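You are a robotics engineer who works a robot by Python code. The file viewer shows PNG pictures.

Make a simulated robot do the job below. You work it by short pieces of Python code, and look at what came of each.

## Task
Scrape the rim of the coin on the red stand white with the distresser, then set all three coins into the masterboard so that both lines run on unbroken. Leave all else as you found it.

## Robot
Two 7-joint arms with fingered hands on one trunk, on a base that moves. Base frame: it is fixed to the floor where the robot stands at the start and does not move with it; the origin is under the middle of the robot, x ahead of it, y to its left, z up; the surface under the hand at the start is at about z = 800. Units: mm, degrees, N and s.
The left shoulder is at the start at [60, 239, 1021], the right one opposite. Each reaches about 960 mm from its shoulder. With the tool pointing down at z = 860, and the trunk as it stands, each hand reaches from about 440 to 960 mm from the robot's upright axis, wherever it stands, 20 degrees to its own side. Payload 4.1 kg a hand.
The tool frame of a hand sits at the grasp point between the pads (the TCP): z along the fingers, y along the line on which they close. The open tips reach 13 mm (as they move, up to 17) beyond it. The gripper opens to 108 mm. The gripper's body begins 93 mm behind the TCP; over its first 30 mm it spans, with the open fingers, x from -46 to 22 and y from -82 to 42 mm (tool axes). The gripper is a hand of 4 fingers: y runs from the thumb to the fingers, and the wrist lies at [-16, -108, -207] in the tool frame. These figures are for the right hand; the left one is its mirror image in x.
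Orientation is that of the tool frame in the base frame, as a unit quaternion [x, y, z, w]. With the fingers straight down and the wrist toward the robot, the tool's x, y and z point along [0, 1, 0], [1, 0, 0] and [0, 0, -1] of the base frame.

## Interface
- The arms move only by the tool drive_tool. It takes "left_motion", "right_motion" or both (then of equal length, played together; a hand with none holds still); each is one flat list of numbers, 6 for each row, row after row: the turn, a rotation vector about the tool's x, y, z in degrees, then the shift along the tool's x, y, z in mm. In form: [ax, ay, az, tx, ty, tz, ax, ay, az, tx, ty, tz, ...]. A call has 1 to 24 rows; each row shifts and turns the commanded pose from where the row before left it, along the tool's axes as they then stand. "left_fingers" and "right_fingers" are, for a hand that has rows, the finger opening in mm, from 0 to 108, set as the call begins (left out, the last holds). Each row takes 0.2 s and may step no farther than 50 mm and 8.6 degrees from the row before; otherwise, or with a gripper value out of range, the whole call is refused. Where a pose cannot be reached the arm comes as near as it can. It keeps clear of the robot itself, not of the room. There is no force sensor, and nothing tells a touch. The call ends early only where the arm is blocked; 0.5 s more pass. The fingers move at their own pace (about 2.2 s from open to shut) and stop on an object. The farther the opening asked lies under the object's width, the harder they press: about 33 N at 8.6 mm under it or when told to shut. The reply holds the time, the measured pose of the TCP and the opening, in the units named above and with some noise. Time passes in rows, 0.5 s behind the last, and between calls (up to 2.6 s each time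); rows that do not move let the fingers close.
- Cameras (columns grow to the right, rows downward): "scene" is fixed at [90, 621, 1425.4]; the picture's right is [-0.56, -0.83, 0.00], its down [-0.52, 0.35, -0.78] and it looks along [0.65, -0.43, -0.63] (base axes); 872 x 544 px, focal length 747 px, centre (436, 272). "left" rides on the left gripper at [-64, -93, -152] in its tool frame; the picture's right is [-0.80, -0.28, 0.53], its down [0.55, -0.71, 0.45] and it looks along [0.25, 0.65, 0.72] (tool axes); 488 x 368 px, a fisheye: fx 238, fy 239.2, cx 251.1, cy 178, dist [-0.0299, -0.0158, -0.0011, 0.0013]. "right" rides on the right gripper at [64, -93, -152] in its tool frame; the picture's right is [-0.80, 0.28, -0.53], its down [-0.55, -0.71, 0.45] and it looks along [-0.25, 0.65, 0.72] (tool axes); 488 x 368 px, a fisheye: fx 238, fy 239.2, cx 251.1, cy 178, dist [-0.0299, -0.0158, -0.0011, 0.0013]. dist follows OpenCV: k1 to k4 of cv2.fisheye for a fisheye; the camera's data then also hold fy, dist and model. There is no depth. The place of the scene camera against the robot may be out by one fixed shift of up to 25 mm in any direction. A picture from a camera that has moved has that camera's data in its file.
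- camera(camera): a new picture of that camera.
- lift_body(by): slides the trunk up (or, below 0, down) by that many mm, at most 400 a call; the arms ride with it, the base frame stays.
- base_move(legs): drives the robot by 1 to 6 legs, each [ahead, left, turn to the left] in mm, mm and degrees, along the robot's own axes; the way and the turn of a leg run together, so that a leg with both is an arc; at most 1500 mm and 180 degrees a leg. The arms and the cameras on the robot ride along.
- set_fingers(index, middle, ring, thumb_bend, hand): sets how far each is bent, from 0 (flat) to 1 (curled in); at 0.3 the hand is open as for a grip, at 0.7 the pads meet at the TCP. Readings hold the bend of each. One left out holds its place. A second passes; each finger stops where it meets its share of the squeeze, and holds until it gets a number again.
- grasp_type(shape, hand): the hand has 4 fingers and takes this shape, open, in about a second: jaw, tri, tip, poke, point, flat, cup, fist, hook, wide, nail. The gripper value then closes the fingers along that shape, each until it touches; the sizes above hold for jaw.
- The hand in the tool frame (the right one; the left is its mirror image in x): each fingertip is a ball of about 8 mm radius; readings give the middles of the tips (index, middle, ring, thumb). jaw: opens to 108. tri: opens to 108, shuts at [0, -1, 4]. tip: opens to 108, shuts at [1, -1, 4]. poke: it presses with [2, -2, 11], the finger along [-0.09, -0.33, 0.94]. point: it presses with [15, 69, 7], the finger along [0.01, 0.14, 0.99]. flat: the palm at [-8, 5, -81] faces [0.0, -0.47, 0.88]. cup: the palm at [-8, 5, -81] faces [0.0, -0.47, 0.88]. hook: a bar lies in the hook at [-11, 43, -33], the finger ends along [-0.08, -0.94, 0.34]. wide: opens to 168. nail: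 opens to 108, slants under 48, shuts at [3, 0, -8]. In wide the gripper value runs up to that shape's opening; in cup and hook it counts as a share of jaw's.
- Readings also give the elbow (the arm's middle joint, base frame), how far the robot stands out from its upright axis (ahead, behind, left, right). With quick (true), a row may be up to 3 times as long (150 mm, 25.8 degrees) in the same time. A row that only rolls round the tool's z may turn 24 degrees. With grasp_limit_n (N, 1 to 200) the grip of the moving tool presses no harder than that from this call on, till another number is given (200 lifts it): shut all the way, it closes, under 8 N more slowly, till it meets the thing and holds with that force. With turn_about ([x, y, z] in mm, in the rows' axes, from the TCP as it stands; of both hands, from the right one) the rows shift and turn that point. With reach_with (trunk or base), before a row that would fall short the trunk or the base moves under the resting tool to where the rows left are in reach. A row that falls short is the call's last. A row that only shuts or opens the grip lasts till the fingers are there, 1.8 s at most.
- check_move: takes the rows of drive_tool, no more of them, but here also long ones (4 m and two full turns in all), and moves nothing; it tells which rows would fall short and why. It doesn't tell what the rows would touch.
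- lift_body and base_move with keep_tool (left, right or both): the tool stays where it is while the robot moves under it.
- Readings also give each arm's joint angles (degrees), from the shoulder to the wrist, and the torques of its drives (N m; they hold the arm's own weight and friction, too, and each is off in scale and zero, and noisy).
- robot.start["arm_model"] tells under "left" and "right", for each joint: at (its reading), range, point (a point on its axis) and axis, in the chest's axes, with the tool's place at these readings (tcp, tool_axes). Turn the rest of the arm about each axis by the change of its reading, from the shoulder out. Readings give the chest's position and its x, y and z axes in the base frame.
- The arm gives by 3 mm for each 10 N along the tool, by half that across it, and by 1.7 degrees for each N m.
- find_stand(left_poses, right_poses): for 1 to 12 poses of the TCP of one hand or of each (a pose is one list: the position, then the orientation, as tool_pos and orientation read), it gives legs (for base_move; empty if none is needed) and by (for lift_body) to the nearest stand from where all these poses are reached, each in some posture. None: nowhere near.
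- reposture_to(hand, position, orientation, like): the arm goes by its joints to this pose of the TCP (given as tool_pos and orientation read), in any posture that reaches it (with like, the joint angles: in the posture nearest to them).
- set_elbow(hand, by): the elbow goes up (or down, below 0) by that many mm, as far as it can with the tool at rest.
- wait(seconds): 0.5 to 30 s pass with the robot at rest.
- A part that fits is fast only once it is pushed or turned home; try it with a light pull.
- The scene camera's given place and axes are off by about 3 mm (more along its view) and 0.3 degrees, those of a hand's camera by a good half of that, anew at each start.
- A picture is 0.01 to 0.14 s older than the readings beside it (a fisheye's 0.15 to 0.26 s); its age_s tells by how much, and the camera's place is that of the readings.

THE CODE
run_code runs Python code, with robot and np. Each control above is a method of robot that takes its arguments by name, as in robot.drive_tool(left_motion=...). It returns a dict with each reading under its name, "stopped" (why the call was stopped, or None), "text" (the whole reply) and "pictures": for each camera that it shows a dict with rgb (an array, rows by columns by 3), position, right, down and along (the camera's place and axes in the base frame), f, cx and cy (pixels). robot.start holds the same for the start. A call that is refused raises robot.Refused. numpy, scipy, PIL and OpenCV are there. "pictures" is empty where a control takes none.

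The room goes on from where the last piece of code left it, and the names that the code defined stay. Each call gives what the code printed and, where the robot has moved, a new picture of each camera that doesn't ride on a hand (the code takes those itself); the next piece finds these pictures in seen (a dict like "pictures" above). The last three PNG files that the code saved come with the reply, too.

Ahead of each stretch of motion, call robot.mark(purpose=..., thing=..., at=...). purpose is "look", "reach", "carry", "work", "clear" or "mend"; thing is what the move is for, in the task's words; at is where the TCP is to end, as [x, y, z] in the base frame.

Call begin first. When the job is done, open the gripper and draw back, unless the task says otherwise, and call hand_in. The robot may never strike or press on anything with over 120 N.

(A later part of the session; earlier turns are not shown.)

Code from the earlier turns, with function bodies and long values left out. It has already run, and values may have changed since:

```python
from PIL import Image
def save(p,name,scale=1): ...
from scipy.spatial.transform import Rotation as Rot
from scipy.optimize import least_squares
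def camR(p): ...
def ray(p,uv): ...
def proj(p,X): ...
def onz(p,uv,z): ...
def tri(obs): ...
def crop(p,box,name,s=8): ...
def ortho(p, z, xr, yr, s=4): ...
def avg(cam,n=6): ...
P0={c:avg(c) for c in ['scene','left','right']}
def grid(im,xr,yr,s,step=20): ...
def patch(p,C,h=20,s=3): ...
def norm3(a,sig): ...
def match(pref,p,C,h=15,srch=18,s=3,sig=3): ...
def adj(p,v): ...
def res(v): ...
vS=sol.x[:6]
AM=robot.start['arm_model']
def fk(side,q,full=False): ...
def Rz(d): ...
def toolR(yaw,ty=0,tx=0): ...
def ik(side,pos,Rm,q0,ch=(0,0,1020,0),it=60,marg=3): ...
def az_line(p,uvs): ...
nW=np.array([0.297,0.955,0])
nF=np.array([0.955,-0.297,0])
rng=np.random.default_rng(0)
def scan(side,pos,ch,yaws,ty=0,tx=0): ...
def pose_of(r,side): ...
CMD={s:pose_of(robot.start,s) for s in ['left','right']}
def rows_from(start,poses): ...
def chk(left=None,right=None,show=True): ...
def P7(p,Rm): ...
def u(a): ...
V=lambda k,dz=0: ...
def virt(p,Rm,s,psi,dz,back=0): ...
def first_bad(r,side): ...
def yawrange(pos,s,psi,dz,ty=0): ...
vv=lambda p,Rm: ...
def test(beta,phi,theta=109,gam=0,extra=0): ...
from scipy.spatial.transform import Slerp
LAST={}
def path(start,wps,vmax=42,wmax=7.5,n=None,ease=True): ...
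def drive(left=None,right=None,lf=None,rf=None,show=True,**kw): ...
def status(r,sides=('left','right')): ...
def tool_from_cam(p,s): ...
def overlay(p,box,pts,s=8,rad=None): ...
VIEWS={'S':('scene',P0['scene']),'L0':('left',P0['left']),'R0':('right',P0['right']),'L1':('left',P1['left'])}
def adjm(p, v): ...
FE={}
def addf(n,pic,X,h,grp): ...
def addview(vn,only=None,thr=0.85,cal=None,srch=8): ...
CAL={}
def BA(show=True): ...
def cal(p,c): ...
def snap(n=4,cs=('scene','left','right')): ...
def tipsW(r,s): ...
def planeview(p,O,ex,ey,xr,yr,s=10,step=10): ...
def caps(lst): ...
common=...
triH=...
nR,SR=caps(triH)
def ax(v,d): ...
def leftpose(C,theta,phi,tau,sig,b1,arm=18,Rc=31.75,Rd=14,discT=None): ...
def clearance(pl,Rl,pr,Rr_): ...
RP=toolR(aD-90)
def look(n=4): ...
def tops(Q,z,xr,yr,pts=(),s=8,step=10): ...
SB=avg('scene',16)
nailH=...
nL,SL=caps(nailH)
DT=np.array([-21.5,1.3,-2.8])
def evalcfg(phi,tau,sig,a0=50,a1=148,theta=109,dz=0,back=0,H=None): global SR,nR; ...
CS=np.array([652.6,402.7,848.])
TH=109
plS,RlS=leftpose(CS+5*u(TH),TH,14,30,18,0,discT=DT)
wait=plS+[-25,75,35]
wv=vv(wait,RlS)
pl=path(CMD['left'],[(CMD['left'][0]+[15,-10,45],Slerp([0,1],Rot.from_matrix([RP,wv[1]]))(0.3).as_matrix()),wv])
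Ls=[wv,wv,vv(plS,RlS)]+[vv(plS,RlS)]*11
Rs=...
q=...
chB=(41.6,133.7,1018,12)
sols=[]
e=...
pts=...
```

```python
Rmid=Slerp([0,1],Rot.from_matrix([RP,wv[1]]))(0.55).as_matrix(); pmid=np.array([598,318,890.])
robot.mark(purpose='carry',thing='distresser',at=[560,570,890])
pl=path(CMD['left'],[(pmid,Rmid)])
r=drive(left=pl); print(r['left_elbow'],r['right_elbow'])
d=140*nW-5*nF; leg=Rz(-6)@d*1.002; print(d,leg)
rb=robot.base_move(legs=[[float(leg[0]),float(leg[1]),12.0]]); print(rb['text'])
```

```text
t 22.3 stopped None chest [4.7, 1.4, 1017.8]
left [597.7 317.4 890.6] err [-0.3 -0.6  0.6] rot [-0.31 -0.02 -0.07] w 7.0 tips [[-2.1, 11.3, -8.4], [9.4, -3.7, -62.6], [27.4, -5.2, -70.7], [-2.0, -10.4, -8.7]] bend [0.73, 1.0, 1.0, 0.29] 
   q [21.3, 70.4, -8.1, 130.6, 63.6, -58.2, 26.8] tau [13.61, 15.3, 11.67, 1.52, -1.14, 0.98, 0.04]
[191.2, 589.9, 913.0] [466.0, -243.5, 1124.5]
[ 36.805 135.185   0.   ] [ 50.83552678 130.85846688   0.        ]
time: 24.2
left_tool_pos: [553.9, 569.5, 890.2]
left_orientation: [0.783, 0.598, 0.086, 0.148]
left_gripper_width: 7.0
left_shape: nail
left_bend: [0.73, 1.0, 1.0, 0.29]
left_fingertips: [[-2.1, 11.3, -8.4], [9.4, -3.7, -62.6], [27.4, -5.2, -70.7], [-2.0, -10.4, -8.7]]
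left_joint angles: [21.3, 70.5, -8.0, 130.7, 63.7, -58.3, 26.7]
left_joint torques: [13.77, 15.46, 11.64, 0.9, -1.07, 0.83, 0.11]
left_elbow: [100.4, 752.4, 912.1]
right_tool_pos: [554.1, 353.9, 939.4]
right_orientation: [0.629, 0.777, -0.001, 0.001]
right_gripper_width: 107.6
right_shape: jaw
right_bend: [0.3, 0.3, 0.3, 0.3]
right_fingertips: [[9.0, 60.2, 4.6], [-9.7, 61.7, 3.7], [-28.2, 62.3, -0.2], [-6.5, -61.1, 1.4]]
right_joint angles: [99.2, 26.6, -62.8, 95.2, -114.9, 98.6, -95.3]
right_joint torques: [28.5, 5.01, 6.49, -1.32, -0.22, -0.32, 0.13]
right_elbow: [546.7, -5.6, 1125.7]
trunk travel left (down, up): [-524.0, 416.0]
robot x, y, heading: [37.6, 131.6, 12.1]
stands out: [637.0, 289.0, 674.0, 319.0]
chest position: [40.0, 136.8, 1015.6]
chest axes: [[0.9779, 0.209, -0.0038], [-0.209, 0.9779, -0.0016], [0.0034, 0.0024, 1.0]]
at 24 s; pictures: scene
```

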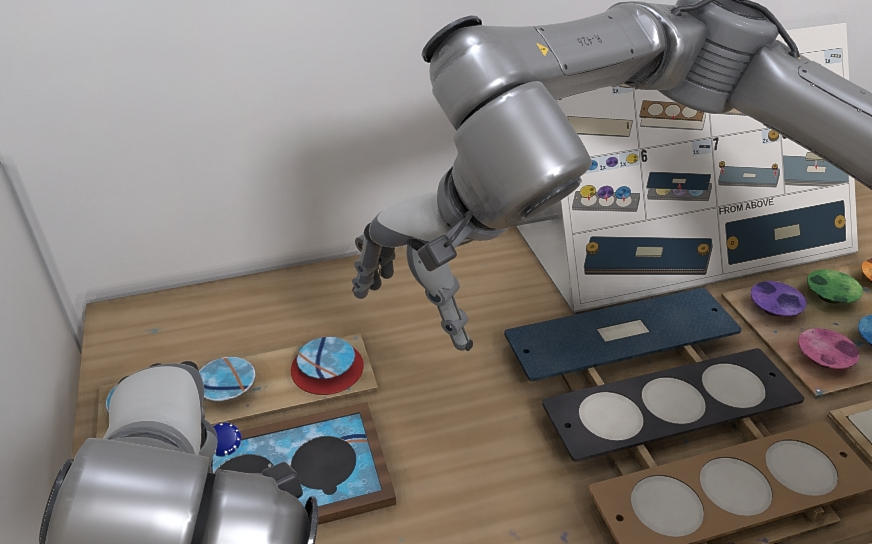

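```python
LAST['r']=rb
for s in ('left','right'): CMD[s]=pose_of(rb,s)
raw,Q=look(8); save(Q['left'],'a.png',2.5); save(Q['right'],'b.png',2.5)
S2=raw['scene']
# more board and plank features from the clear scene picture
for n,X,h in [('b1',(590,574,811),11),('b2',(545,502,811),11),('b3',(600,652,811),9),('b4',(552,583,811),11),('b5',(590,505,811),10),('b6',(522,545,811),10),('b7',(500,478,811),10)]:
    Xo=onz(adj(SB,vS),proj(cal(SB,'scene'),X)[0],812)[0]; addf(n,SB,Xo,h,'board')
Xo=onz(adj(SB,vS),(102,443),807)[0]; addf('screwL',SB,Xo,8,'plank')
VIEWS['L3']=('left',raw['left']); VIEWS['R1']=('right',raw['right'])
addview('L3',cal=Q['left'],thr=0.9); addview('R1',cal=Q['right'],thr=0.9); addview('L0',only=['b1','b2','b4','b5','b6','b7'],cal=CAL['cams']['L0'],thr=0.9)
BA()
```

```text
L3 redcoin [350.5 134.4] 0.96 * | L3 redx [351.8 141.9] 0.95 * | L3 coinM [285.5 174.2] 0.96 * | L3 coinL [233.9 204.9] 0.27  | L3 dist [441.5 129.7] 0.14  | L3 nose [451.  129.9] 0.32  | L3 screw [358.8 123.2] 0.49  | L3 spot2 [306.4 175.4] 0.87  | L3 spot3 [374.5 148.9] 0.98 * | L3 bluehole [466.2  81.9] 0.94 * | L3 spot [245.3 168.7] 0.84  | L3 bR [399.2 178.8] 0.97 * | L3 bcorner [391.9 161.8] 0.99 * | L3 bnear [437.4 212.2] 0.99 * | L3 bLM [288.1 256.1] 0.98 * | L3 b1 [281.3 249.5] 0.97 * | L3 b2 [353.6 228.1] 0.99 * | L3 b3 [226.7 283. ] 0.96 * | L3 b4 [289.  276.6] 0.91 * | L3 b5 [327.1 210.1] 0.9 * | L3 b6 [334.2 271.4] 0.99 * | L3 b7 [400.  234.5] 0.98 * | L3 screwL [216.4 243.6] 0.66  | 
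R1 redcoin [210.2 175.7] 0.98 * | R1 redx [198.4 175.9] 0.97 * | R1 coinM [174.1 116.5] 0.97 * | R1 coinL [152.2  78.2] 0.95 * | R1 dist [206.6 271.2] 0.08  | R1 nose [202.6 279.1] 0.3  | R1 screw [238.7 193.1] 0.85  | R1 spot2 [175.5 137.5] 0.76  | R1 spot3 [193.3 199.7] 0.97 * | R1 bluehole [272.  324.2] 0.98 * | R1 spot [206.2  83.6] 0.94 * | R1 bR [145.9 217. ] 0.98 * | R1 bcorner [168.2 213.1] 0.99 * | R1 bnear [104.4 246.5] 0.99 * | R1 bLM [ 93.5 127.8] 0.97 * | R1 b1 [100.3 121.8] 0.97 * | R1 b2 [105.6 174.7] 0.99 * | R1 b3 [79.6 91.4] 0.46  | R1 b4 [ 77.2 131. ] 0.89  | R1 b5 [128.2 153.7] 0.89  | R1 b6 [ 74.2 161.9] 0.98 * | R1 b7 [ 91.8 211.2] 0.97 * | R1 screwL [125.6  75.3] 0.82  | 
L0 b1 [251.1 156.7] 0.9  | L0 b2 [294.7 149.3] 0.96 * | L0 b4 [253.8 174.4] 0.28  | L0 b5 [282.  134.3] 0.85  | L0 b6 [278.1 174.3] 0.97 * | L0 b7 [319.9 159.7] 0.98 * | 
cost 28.904967222329823
[[  9.87   4.29 -10.71   0.07  -0.1    0.  ]
 [ -0.88  -1.31  -2.7   -0.26   0.06   0.06]
 [  0.62   1.16   0.29   0.08  -0.08  -0.02]
 [ -0.    -0.13   0.32  -0.03   0.    -0.03]
 [  0.36   0.45  -0.42   0.01   0.    -0.01]
 [ -0.76   0.49   0.65  -0.05  -0.13   0.09]
 [  0.29  -0.36  -1.11   0.12   0.17   0.  ]
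 [  0.09  -0.04  -0.5   -0.05   0.01  -0.03]
 [ -0.26  -0.26   0.5    0.01  -0.02   0.  ]]
{'alb': np.float64(828.0), 'board': np.float64(812.1), 'coin': np.float64(824.8), 'dist': np.float64(808.0), 'plank': np.float64(807.3), 'table': np.float64(801.3)}
{'redcoin': [653.0, 403.3, 824.8], 'redx': [638.6, 414.7, 824.7], 'coinM': [685.4, 507.6, 824.8], 'coinL': [712.3, 593.6, 824.9], 'dist': [551.6, 330.5, 808.0], 'nose': [536.8, 324.5, 808.0], 'screw': [679.7, 353.1, 807.4], 'spot3': [615.9, 398.2, 807.3], 'bluehole': [536.3, 215.7, 828.1], 'label': [501.8, 101.5, 827.7], 'blackhole': [432.4, 247.6, 828.1], 'blackdisc': [417.5, 201.7, 827.4], 'brownhole': [327.4, 279.2, 828.2], 'spot': [831.7, 545.2, 801.3], 'bR': [547.9, 426.3, 812.1], 'bcorner': [572.9, 409.8, 812.3], 'bnear': [483.7, 437.5, 812.1], 'bLM': [576.9, 572.0, 812.0], 'b1': [591.2, 574.1, 812.1], 'b2': [546.4, 502.0, 812.0], 'b3': [601.3, 652.2, 812.1], 'b4': [553.2, 583.1, 812.1], 'b5': [591.2, 505.5, 812.1], 'b6': [523.2, 545.1, 812.1], 'b7': [501.1, 478.1, 812.1]}
at 24 s; pictures: a.png, b.png
```

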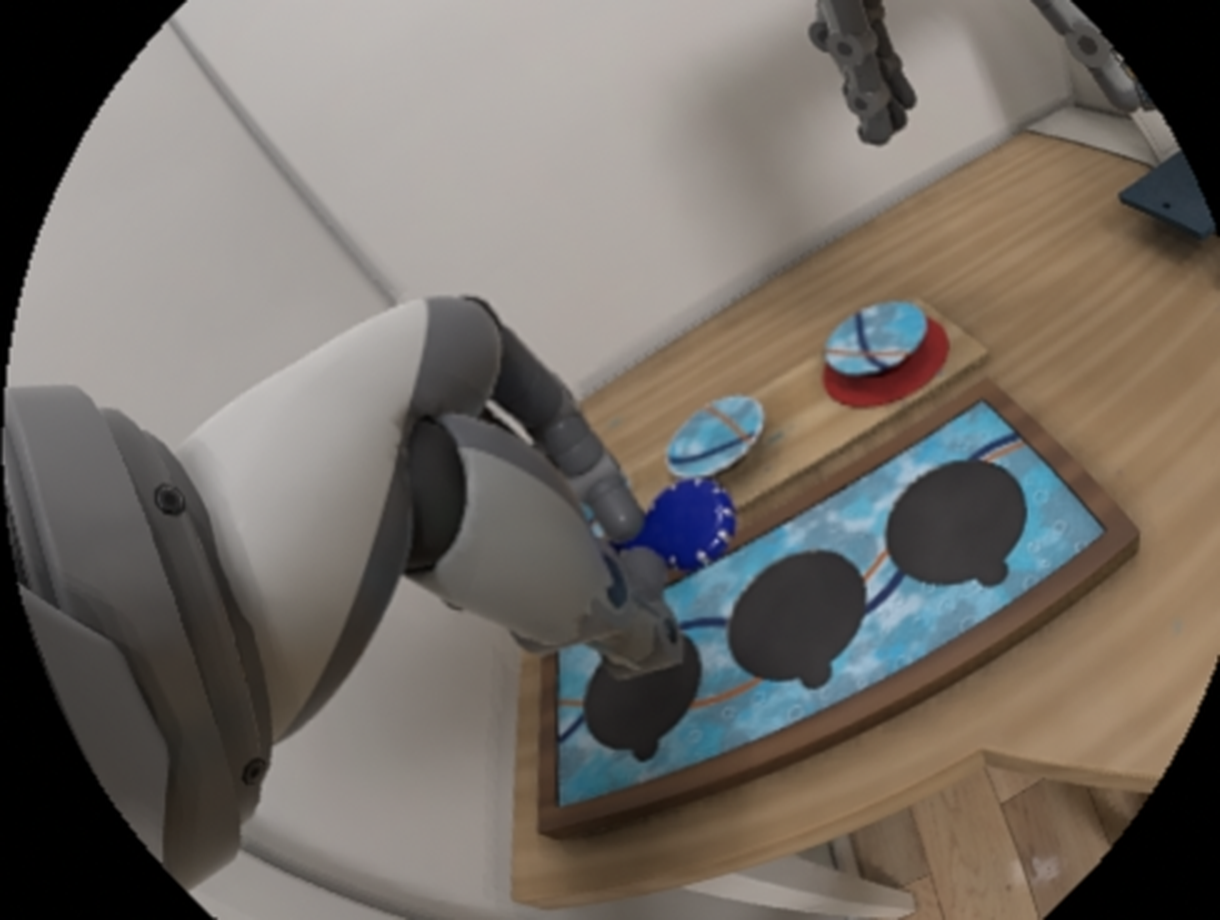

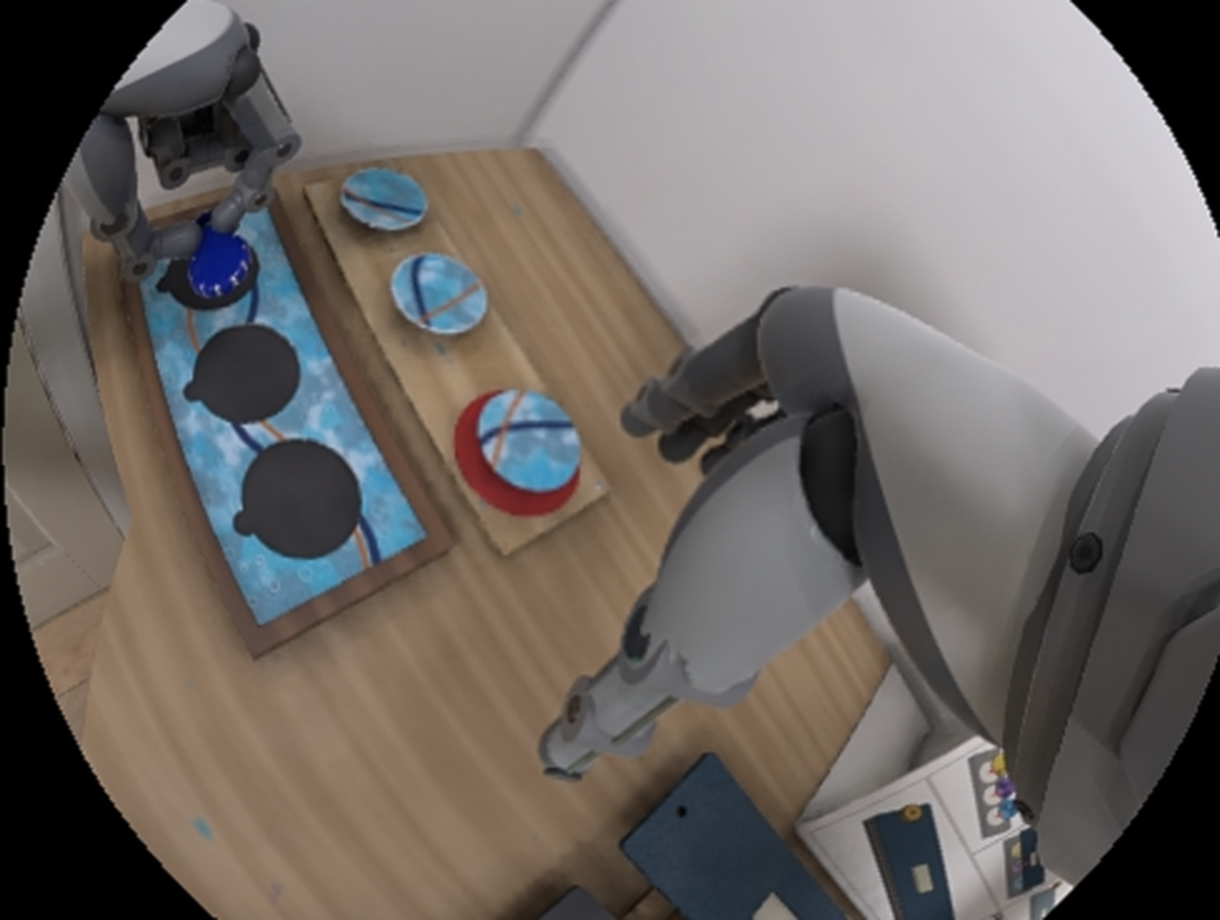

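```python
import inspect
ZT=[800,0.5]
def BA(show=True):
    ns=[n for n in FE if len(FE[n]['obs'])>1]; vs=[v for v in VIEWS if v!='S']; gs=sorted({FE[n]['grp'] for n in ns})
    def cams(v):
        c={'S':adj(P0['scene'],v[:6])}
        for i,vn in enumerate(vs):
            m=v[6:12] if VIEWS[vn][0]=='left' else v[12:18]
            c[vn]=adjm(VIEWS[vn][1],m+v[18+6*i:24+6*i])
        return c
    o=18+6*len(vs)
    idx={vn:[i for i,n in enumerate(ns) if vn in FE[n]['obs']] for vn in VIEWS}; ob={vn:np.array([FE[ns[i]]['obs'][vn] for i in idx[vn]]) for vn in VIEWS}; gi=[gs.index(FE[n]['grp']) for n in ns]
    def rs(v,det=False):
        c=cams(v); X=v[o:o+3*len(ns)].reshape(-1,3); G=v[o+3*len(ns):]; r=[]
        for vn in VIEWS:
            if not idx[vn]: continue
            e=proj(c[vn],X[idx[vn]])-ob[vn]; r+=list(e.ravel()/0.25)
            if det:
                for i,ee in zip(idx[vn],e):
                    if np.abs(ee).max()>0.7: print('  res',ns[i],vn,ee.round(1))
        r+=list((X[:,2]-G[gi])/0.2)
        r+=list(v[0:3]/14)+list(v[3:6]/0.25)
        for k in (6,12): r+=list(v[k:k+3]/1.5)+list(v[k+3:k+6]/0.2)
        for i in range(len(vs)): r+=list(v[18+6*i:21+6*i]/0.7)+list(v[21+6*i:24+6*i]/0.15)
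        r.append((G[gs.index('table')]-ZT[0])/ZT[1]); r.append((G[gs.index('plank')]-ZT[0]-6)/0.7)
        return np.array(r)
    x0=np.r_[vS,np.zeros(o-6),np.array([FE[n]['X'] for n in ns]).ravel(),[np.mean([FE[n]['X'][2] for n in ns if FE[n]['grp']==g]) for g in gs]]
    s=least_squares(rs,x0,loss='soft_l1',f_scale=2); v=s.x
    CAL['scene'],CAL['left'],CAL['right']=v[:6],v[6:12],v[12:18]; CAL['cams']=cams(v); CAL['X']=dict(zip(ns,v[o:o+3*len(ns)].reshape(-1,3))); CAL['G']=dict(zip(gs,v[o+3*len(ns):]))
    if show:
        print('cost',s.cost); print(v[:o].reshape(-1,6).round(2)); rs(v,True); print({k:round(float(z),1) for k,z in CAL['G'].items()})
BA()
from scipy.ndimage import map_coordinates, gaussian_filter1d
def sample(p,X):
    uv=proj(p,X.reshape(-1,3)); im=p['rgb'].astype(float)
    return np.stack([map_coordinates(im[...,k],[uv[:,1],uv[:,0]],order=3,mode='nearest') for k in range(3)],1).reshape(*X.shape[:-1],3)
def polar(p,C,rs,angs,ex=np.array([1,0,0.]),ey=np.array([0,1,0.])):
    A=np.radians(angs)[:,None,None]; return sample(p,np.array(C,float)+rs[None,:,None]*(np.cos(A)*ex+np.sin(A)*ey))
def fitcircle(p,C,R=31.6,angs=np.arange(0,360,3.),w=3.0,mode='blue',fixR=False,ex=np.array([1,0,0.]),ey=np.array([0,1,0.]),it=2):
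    C=np.array(C,float)
    for _ in range(it):
        rs=np.arange(R-w,R+w,0.1); im=polar(p,C,rs,angs,ex,ey)
        f={'blue':im[...,2],'dark':-im[...,2]}[mode]; g=-gaussian_filter1d(f,3,axis=1,order=1,mode='nearest')
        k=g.argmax(1); st=g.max(1); ok=(k>1)&(k<len(rs)-2)&(st>0.35*np.median(st)); e=rs[k]
        A=np.radians(angs[ok]); fn=lambda v:(v[0]*np.cos(A)+v[1]*np.sin(A)+(R if fixR else v[2])-e[ok])
        s=least_squares(fn,[0,0,R],loss='cauchy',f_scale=0.25); C=C+s.x[0]*ex+s.x[1]*ey
        if not fixR: R=s.x[2]
    return C,R,np.median(np.abs(s.fun)),ok.sum()
def lineangs(p,C,r0,r1,ex=np.array([1,0,0.]),ey=np.array([0,1,0.])):
    angs=np.arange(-180,180,0.25); im=polar(p,C,np.arange(r0,r1,0.25),angs,ex,ey).mean(1)
    out={}
    lum=im[:,1]; org=im[:,0]-im[:,2]
    for nm,sig,thr in (('navy',-lum,None),('orange',org,None)):
        base=np.median(sig); pk=sig.max(); m=sig>base+0.6*(pk-base); from scipy.ndimage import label
        sh_=np.argmin(m); lab,n=label(np.roll(m,-sh_)); a=np.roll(angs,-sh_); a=np.degrees(np.unwrap(np.radians(a))); ss=np.roll(sig,-sh_)-(base+0.6*(pk-base))
        out[nm]=[round(float(((np.sum(a[lab==i]*ss[lab==i])/ss[lab==i].sum())+180)%360-180),1) for i in range(1,n+1) if (lab==i).sum()>6]
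    return out
zc,zb=CAL['G']['coin'],CAL['G']['board']
S0c=cal(P0['scene'],'scene'); SBc=cal(SB,'scene'); S2c=cal(S2,'scene')
for nm,c in (('red',(653,403)),('M',(685,507)),('L',(712,593))):
    for vn,p in (('S',S0c),('R1',CAL['cams']['R1']),('L3',CAL['cams']['L3'])):
        if nm=='L' and vn=='L3': continue
        C,R,e,n=fitcircle(p,(*c,zc)); print(nm,vn,C.round(2),round(R,2),round(e,2),n,lineangs(p,C,27.5,29.5))
for nm,c in (('hR',(539,465)),('hM',(562,540)),('hL',(584,614))):
    for vn,p in (('SB',SBc),('S2',S2c),('R1',CAL['cams']['R1']),('L3',CAL['cams']['L3'])):
        if (nm!='hR' and vn=='S2') or (nm=='hL' and vn=='R1'): continue
        C,R,e,n=fitcircle(p,(*c,zb),mode='dark'); print(nm,vn,C.round(2),round(R,2),round(e,2),n,lineangs(p,C,33.5,35.5))
```

```text
cost 35.767689090053196
[[  9.19   5.46 -10.66   0.03  -0.09  -0.03]
 [ -0.97  -0.55  -2.34  -0.2    0.09   0.07]
 [  0.34   1.38   0.48   0.04  -0.04  -0.02]
 [  0.02  -0.19   0.41  -0.07   0.03  -0.04]
 [  0.52   0.75  -0.56   0.02   0.03  -0.01]
 [ -0.84   0.52   0.75  -0.04  -0.14   0.1 ]
 [  0.25  -0.33  -1.06   0.13   0.16   0.02]
 [  0.26  -0.1   -0.69  -0.13   0.01  -0.04]
 [ -0.44  -0.41   0.7    0.    -0.05  -0.  ]]
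{'alb': 826.9, 'board': 810.9, 'coin': 823.6, 'dist': 807.0, 'plank': 806.1, 'table': 800.0}
red S [656.22 402.45 823.58] 31.95 0.2 109 {'navy': [-21.2, 141.5], 'orange': [51.0, 168.0]}
red R1 [655.95 402.35 823.58] 31.8 0.25 115 {'navy': [-20.5, 140.8], 'orange': [51.7, 167.2]}
red L3 [655.9  402.53 823.58] 32.15 0.41 116 {'navy': [-20.4, 141.0], 'orange': [52.0, 166.8]}
M S [688.19 507.42 823.58] 31.93 0.2 118 {'navy': [-152.5, 74.3], 'orange': [-159.0, -22.9]}
M R1 [688.51 507.26 823.58] 32.05 0.39 115 {'navy': [-153.3, 76.2], 'orange': [-158.8, -21.8]}
M L3 [687.89 507.95 823.58] 32.51 0.5 109 {'navy': [-152.4, 72.9], 'orange': [-157.8, -24.2]}
L S [714.36 593.03 823.58] 31.91 0.21 118 {'navy': [-65.7, 146.0], 'orange': [-93.8, 136.4]}
L R1 [714.82 593.13 823.58] 32.26 0.35 120 {'navy': [-64.9, 144.7], 'orange': [137.0]}
hR SB [540.2  466.12 810.91] 31.82 0.16 98 {'navy': [-65.3, 91.0, 163.4], 'orange': [-76.9, 67.9]}
hR S2 [540.07 465.96 810.91] 31.81 0.14 103 {'navy': [-65.1, 74.5, 103.0, 163.4], 'orange': [-76.8]}
hR R1 [540.25 465.78 810.91] 31.75 0.13 112 {'navy': [-65.2, 90.5, 163.2], 'orange': [-77.1, 67.7, 162.6]}
hR L3 [539.98 466.01 810.91] 31.77 0.19 111 {'navy': [-64.8, 90.3, 163.2], 'orange': [-77.0, 67.3]}
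hM SB [562.79 540.29 810.91] 31.85 0.11 111 {'navy': [-135.4, 50.2, 163.0], 'orange': [-109.7, 116.1]}
hM R1 [562.96 540.13 810.91] 31.83 0.22 113 {'navy': [-135.1, 50.6, 162.5], 'orange': [-109.4, 115.0, 162.7]}
hM L3 [562.54 540.35 810.91] 31.65 0.19 113 {'navy': [-134.5, 50.0, 162.2], 'orange': [-109.1, 115.0]}
hL SB [585.38 614.59 810.91] 31.85 0.16 113 {'navy': [-66.8, 82.1, 163.0], 'orange': [-145.9, 65.1]}
hL L3 [585.64 614.6  810.91] 31.81 0.22 88 {'navy': [-67.8, -52.0, -2.7, 82.4, 162.8], 'orange': [-145.9, -2.7, 65.1]}
at 24 s; pictures: none, as the robot has not moved
```

```python
CR=np.array([656.0,402.4,822.7])
robot.mark(purpose='reach',thing='coin on the red stand',at=[656,402,828])
r=robot.grasp_type(shape='tri',hand='right'); status(r,['right'])
Y0=60
pre=CR-toolR(Y0)@np.array([-1.5,-1,5])+[0,0,26]
pl=path(CMD['right'],[(pre+[-12,-6,25],toolR(50)),(pre,toolR(Y0))],vmax=25)+[(pre,toolR(Y0))]
chk(right=pl)
r=drive(right=pl,rf=76); print(r['right_elbow'])
raw,Q=look(6); tp=tipsW(r,'right'); print(tp.round(1))
save(Q['right'],'a.png',2.5)
Image.fromarray(np.hstack([overlay(Q['scene'],(260,270,400,410),tp,6),overlay(Q['left'],(290,50,410,170),tp,7)])).save('b.png')
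```

```text
t 25.1 stopped None chest [40.0, 137.0, 1015.6]
right [554.  354.3 939.3] err [-0.1  0.4 -0.1] rot [ 0.   -0.   -0.09] w 105.1 tips [[10.4, 61.4, 4.2], [-9.7, 61.7, 3.7], [-27.3, -8.2, -56.3], [-6.5, -61.1, 1.4]] bend [0.3, 0.3, 0.94, 0.31] 
   q [99.2, 26.6, -62.9, 95.2, -114.9, 98.6, -95.3] tau [29.41, 5.51, 6.46, -1.18, -0.1, -0.31, 0.07]
every row is in reach
right fingertips at the last pose, as now bent (base frame): [[676.0, 461.0, 851.0], [694.0, 452.0, 851.0], [674.0, 382.0, 913.0], [630.0, 347.0, 853.0]]
t 28.4 stopped None chest [40.3, 137.0, 1015.6]
right [654.1 404.3 856.5] err [-1.1  0.3  2.8] rot [ 0.11 -0.03  0.09] w 76.3 tips [[8.9, 45.3, 3.9], [-9.5, 46.4, 4.3], [-26.9, -8.4, -60.0], [-5.5, -45.5, 3.0]] bend [0.42, 0.42, 0.95, 0.42] 
   q [85.0, 25.6, -62.0, 73.0, -105.3, 63.1, -163.5] tau [33.36, 5.58, 7.38, 0.82, 0.88, -1.17, 0.0]
[552.9, -24.2, 1028.1]
[[669.  448.  852.7]
 [685.5 439.8 852.3]
 [673.2 383.5 916.5]
 [636.2 362.1 853.4]]
at 28 s; pictures: scene, a.png, b.png
```

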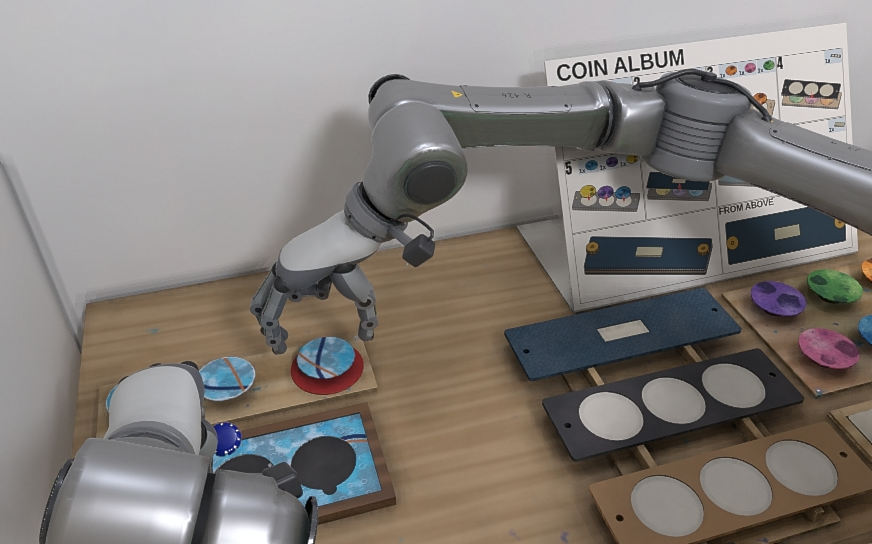

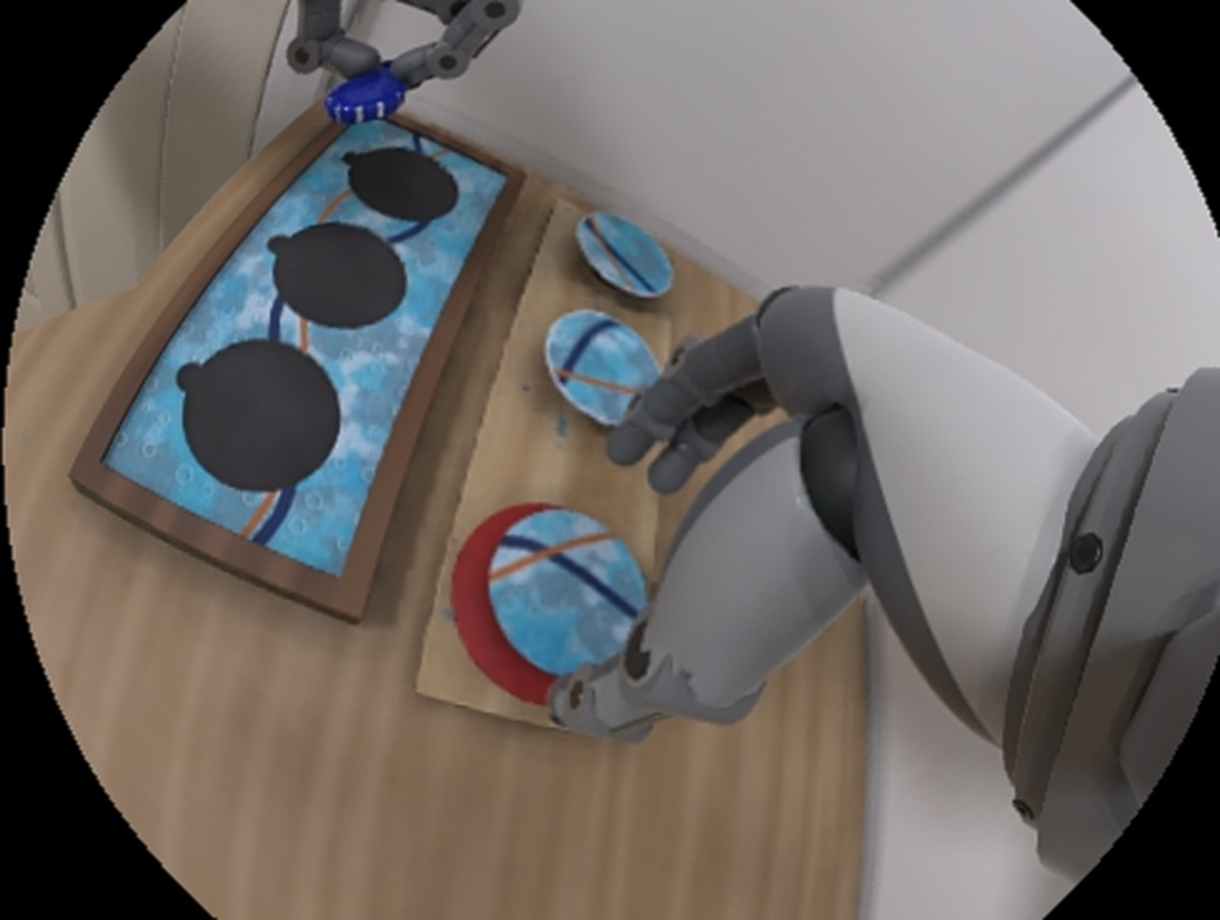

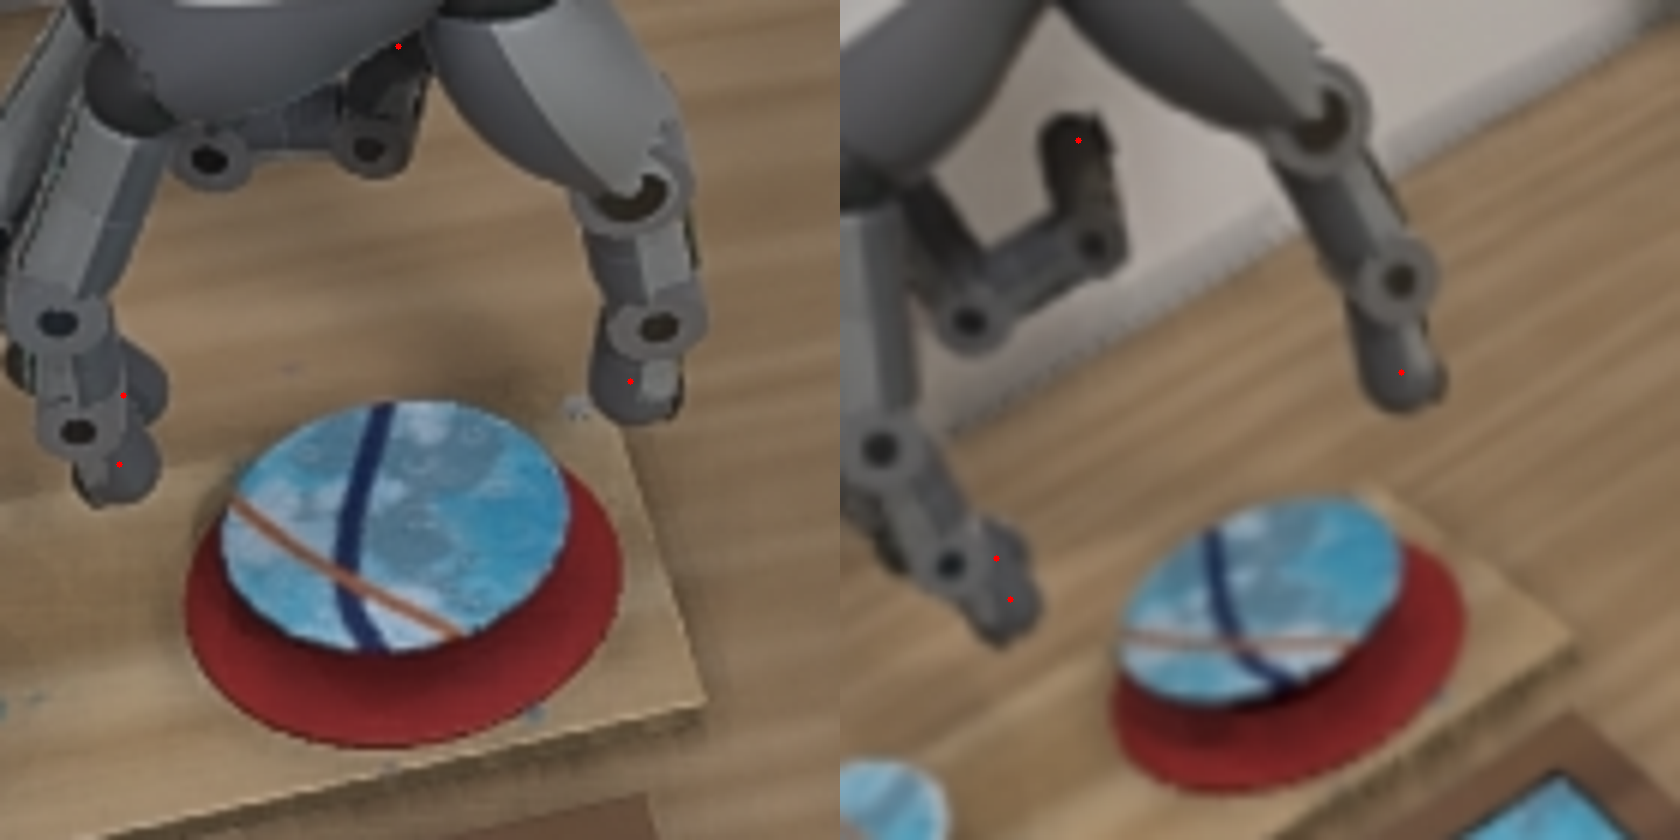

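```python
VIEWS['R2']=('right',raw['right']); addview('R2',cal=Q['right'],thr=0.92,only=[n for n in FE if n not in('dist','nose')]); BA()
p=CAL['cams']['R2']
print(fitcircle(p,(656,402.4,CAL['G']['coin']),angs=np.arange(0,200,3.)),fitcircle(cal(raw['right'],'right'),(656,402.4,CAL['G']['coin']),angs=np.arange(0,200,3.)))
print(tool_from_cam(raw['right'],'right')[0])
S0c=cal(P0['scene'],'scene')
TL=tri([(S0c,(545,59.5)),(CAL['cams']['R0'],(381,76))]); BL=tri([(S0c,(574.5,310.5)),(CAL['cams']['R0'],(198,241))]); print(TL,BL,TL[0]@nF,BL[0]@nF,TL[0]@nW)
up=TL[0]-BL[0]; nn=np.cross(up,nW); nn/=np.linalg.norm(nn); print('elbow to card',(np.array(r['right_elbow'])-BL[0])@nn)
# fingers seen from the side
pR,RR=pose_of(r,'right')
print([(c,(RR.T@(Q[c]['position']-pR)).round()) for c in Q])
a=planeview(Q['left'],pR+RR@[9,0,0],RR[:,1],RR[:,2],(-70,70),(-50,25),10); Image.fromarray(a).save('a.png')
```

```text
R2 redcoin [225.7 235.2] 0.97 * | R2 redx [209.5 222.2] 0.97 * | R2 coinM [240.5 144.9] 0.83  | R2 coinL [249.   99.3] 0.96 * | R2 screw [248.7 283.8] 0.63  | R2 spot2 [223.9 164.1] 0.75  | R2 spot3 [180.7 244.4] 0.98 * | R2 spot [307.7 156.6] 0.29  | R2 bR [106.9 205.5] 0.98 * | R2 bcorner [134.3 227. ] 0.98 * | R2 bnear [ 45.5 183.7] 0.97 * | R2 bLM [150.9  91.4] 0.97 * | R2 b1 [162.1  92.7] 0.96 * | R2 b2 [115.7 132.9] 0.99 * | R2 b3 [174.4  59.6] 0.92 * | R2 b4 [134.5  81.7] 0.9  | R2 b5 [157.4 137.3] 0.92  | R2 b6 [104.2  99.2] 0.98 * | R2 b7 [ 69.8 146.9] 0.97 * | R2 screwL [225.7  82.3] 0.7  | 
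cost 40.10608703444807
[[  9.07   5.72 -11.16  -0.01  -0.08  -0.03]
 [ -0.63  -0.24  -2.48  -0.2    0.1    0.05]
 [  0.29   1.7    0.23   0.01  -0.06  -0.05]
 [ -0.09  -0.13   0.42  -0.09   0.03  -0.04]
 [  0.37   0.58  -0.48   0.04   0.02  -0.  ]
 [ -0.73   0.53   0.86  -0.03  -0.13   0.1 ]
 [  0.4   -0.38  -1.01   0.14   0.15   0.02]
 [  0.22  -0.06  -0.86  -0.13   0.    -0.04]
 [ -0.61  -0.53   0.75   0.02  -0.06  -0.  ]
 [  0.27   0.28  -0.16  -0.05   0.01  -0.02]]
{'alb': 826.9, 'board': 810.9, 'coin': 823.5, 'dist': 806.9, 'plank': 806.1, 'table': 800.0}
(array([655.71954076, 401.94003695, 823.54043214]), np.float64(31.99568402583701), np.float64(0.17546770570635317), np.int64(65)) (array([655.43776927, 402.52611781, 823.54043214]), np.float64(31.954244077666942), np.float64(0.13452368179332908), np.int64(65))
[654.10086308 404.35882531 856.7499234 ]
(array([ 719.61198374,   61.15233588, 1063.5280811 ]), [array([-0.6,  0.6]), array([0.7, 0.1])]) (array([574.24935793, 105.05386028, 803.95213013]), [array([0.3, 0.2]), array([ 0. , -0.4])]) 669.0672007184047 517.2071403189555 272.1252399376083
elbow to card 97.64180371254342
[('scene', array([ 592.,  -83., -558.])), ('left', array([ 289.,    3., -149.])), ('right', array([  63.,  -94., -151.]))]
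at 28 s; pictures: a.png
```

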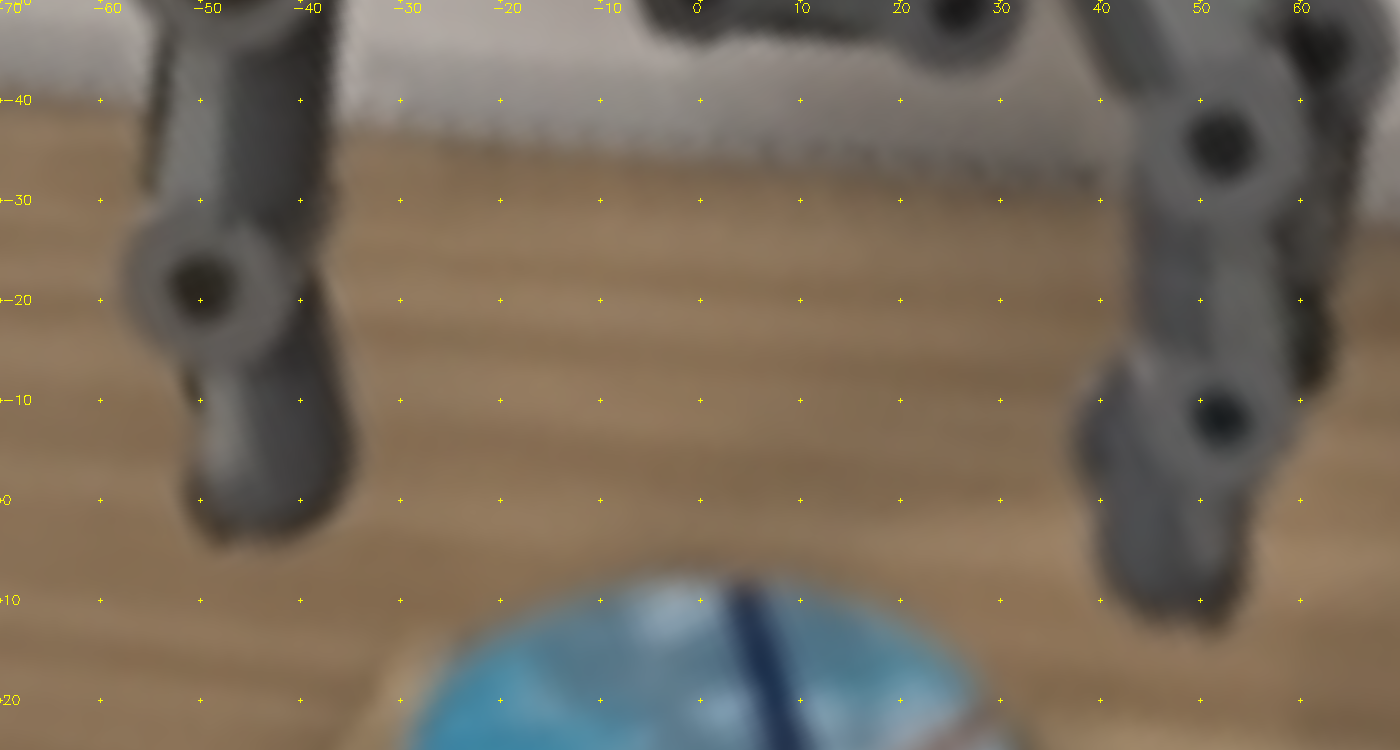

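```python
chN=(40.3-2.8*np.cos(np.radians(12.1))+2.8,137,1015.6,12.1)
def card(pt): return round(float((np.array(pt)-BL[0])@nn))
def trace(side,poses,q,ch=chN):
    out=[]
    for p_,R_ in poses:
        q,e,pts=ik(side,p_,R_,q,ch); out.append((q,e,pts))
    return out
seq=[(np.array([656,402,z]),toolR(60)) for z in (850,840,828,840,852)]+[(np.array([656,402,852]),toolR(y)) for y in range(55,-41,-5)]+[(np.array([656,402,828]),toolR(y)) for y in range(-30,61,5)]
tr=trace('right',seq*3,np.array(r['right_joint angles']))
for i,(q,e,pts) in enumerate(tr):
    if i%44 in (0,2,4,8,14,20,24,34,43): print(i,q.round(),pts[3].round(),card(pts[3]),round(e,1))
```

```text
0 [  84.   25.  -62.   72. -105.   63. -164.] [ 557.  -25. 1021.] 91 0.2
2 [  83.   25.  -63.   72. -107.   61. -164.] [ 557.  -26. 1009.] 85 0.2
4 [  85.   25.  -62.   72. -105.   63. -164.] [ 557.  -25. 1022.] 91 0.2
8 [  88.   24.  -66.   75. -116.   69. -137.] [ 555.  -11. 1045.] 108 0.0
14 [  93.   19.  -68.   73. -123.   85. -105.] [ 544.   35. 1064.] 139 0.0
20 [  97.   10.  -69.   61. -125.  101.  -83.] [ 521.   92. 1069.] 174 0.0
24 [  98.    3.  -68.   47. -124.  109.  -72.] [ 499.  132. 1067.] 202 0.0
34 [  91.   19.  -70.   74. -124.   81. -109.] [ 547.   26. 1051.] 127 0.0
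43 [  84.   25.  -65.   72. -105.   60. -164.] [ 557.  -26. 1015.] 87 0.1
44 [  85.   26.  -64.   72. -104.   62. -164.] [ 557.  -25. 1027.] 93 0.0
46 [  84.   25.  -65.   72. -105.   60. -164.] [ 557.  -26. 1015.] 87 0.2
48 [  86.   26.  -64.   72. -104.   62. -164.] [ 557.  -25. 1029.] 94 0.2
52 [  90.   25.  -67.   75. -114.   68. -136.] [ 555.  -11. 1052.] 111 0.0
58 [  94.   19.  -70.   73. -122.   84. -105.] [ 543.   35. 1072.] 143 0.0
64 [  98.   10.  -71.   60. -122.  100.  -83.] [ 520.   93. 1076.] 178 0.0
68 [  99.    4.  -70.   47. -122.  108.  -72.] [ 498.  133. 1072.] 205 0.0
78 [  92.   20.  -72.   74. -122.   80. -108.] [ 547.   27. 1059.] 131 0.0
87 [  85.   26.  -67.   72. -104.   59. -163.] [ 557.  -26. 1022.] 90 0.1
88 [  86.   26.  -66.   72. -103.   60. -164.] [ 558.  -26. 1034.] 96 0.0
90 [  85.   26.  -67.   72. -104.   59. -163.] [ 557.  -26. 1022.] 90 0.2
92 [  86.   26.  -66.   72. -103.   61. -164.] [ 558.  -26. 1035.] 97 0.2
96 [  91.   25.  -69.   75. -113.   67. -135.] [ 555.  -11. 1059.] 115 0.0
102 [  96.   19.  -72.   73. -120.   83. -104.] [ 542.   35. 1080.] 148 0.0
108 [  99.   10.  -73.   60. -120.   98.  -82.] [ 519.   93. 1082.] 183 0.0
112 [ 100.    4.  -73.   47. -119.  107.  -71.] [ 497.  133. 1077.] 209 0.0
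122 [  94.   20.  -74.   74. -121.   78. -107.] [ 546.   27. 1066.] 136 0.0
131 [  86.   26.  -68.   72. -103.   58. -163.] [ 558.  -27. 1028.] 93 0.1
at 28 s; pictures: none, as the robot has not moved
```

```python
r=robot.set_elbow(hand='right',by=50); LAST['r']=r; status(r,['right']); print(r['right_elbow'],card(r['right_elbow']))
GT=np.array([-0.5,1.5,4.0]); CR=np.array([655.5,402.3,822.6])
err=pose_of(r,'right')[0]-CMD['right'][0]
g=CR-toolR(Y0)@GT-0.7*err
r=drive(right=path(CMD['right'],[(g,toolR(Y0))],n=5)); print(r['right_elbow'],card(r['right_elbow']))
raw,Q=look(6); tp=tipsW(r,'right'); print(tp.round(1))
pR,RR=pose_of(r,'right')
Cm=fitcircle(Q['right'],(656,402.4,823.5),R=31.9,fixR=True,angs=np.arange(40,220,3.)); print(Cm,RR.T@(Cm[0]-pR))
a=planeview(Q['left'],pR+RR@[9,0,0],RR[:,1],RR[:,2],(-70,70),(-40,35),10); Image.fromarray(a).save('a.png')
Image.fromarray(np.hstack([overlay(Q['scene'],(260,280,400,420),tp,6),overlay(Q['right'],(170,150,310,290),tp,6)])).save('b.png')
```

```text
t 29.4 stopped None chest [40.7, 137.8, 1021.6]
right [654.2 404.2 856.5] err [-1.   0.2  2.8] rot [ 0.11 -0.03  0.09] w 76.3 tips [[8.9, 45.3, 3.9], [-9.5, 46.4, 4.3], [-26.9, -8.4, -60.0], [-5.5, -45.5, 3.0]] bend [0.42, 0.42, 0.95, 0.42] 
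   q [91.3, 28.0, -73.8, 72.8, -96.7, 54.9, -161.7] tau [32.98, 6.05, 8.26, 0.4, 0.75, -1.16, -0.05]
[555.3, -27.9, 1072.5] 117
t 30.9 stopped None chest [40.8, 137.8, 1021.6]
right [653.9 400.2 826.6] err [-1.1 -0.9  2. ] rot [ 0.11 -0.03  0.09] w 76.3 tips [[8.9, 45.3, 3.9], [-9.5, 46.4, 4.3], [-26.9, -8.4, -60.0], [-5.5, -45.5, 3.0]] bend [0.42, 0.42, 0.95, 0.42] 
   q [89.1, 27.9, -75.1, 73.6, -98.8, 52.8, -160.9] tau [33.44, 4.86, 7.93, 0.29, 0.85, -1.12, 0.1]
[558.6, -31.1, 1056.3] 105
[[668.8 443.9 822.8]
 [685.3 435.7 822.4]
 [673.  379.4 886.6]
 [636.  358.  823.5]]
(array([653.38011802, 402.16373324, 823.5       ]), 31.9, np.float64(0.1603863027846142), np.int64(56)) [1.42815956 1.43702699 3.10352046]
at 31 s; pictures: scene, a.png, b.png
```

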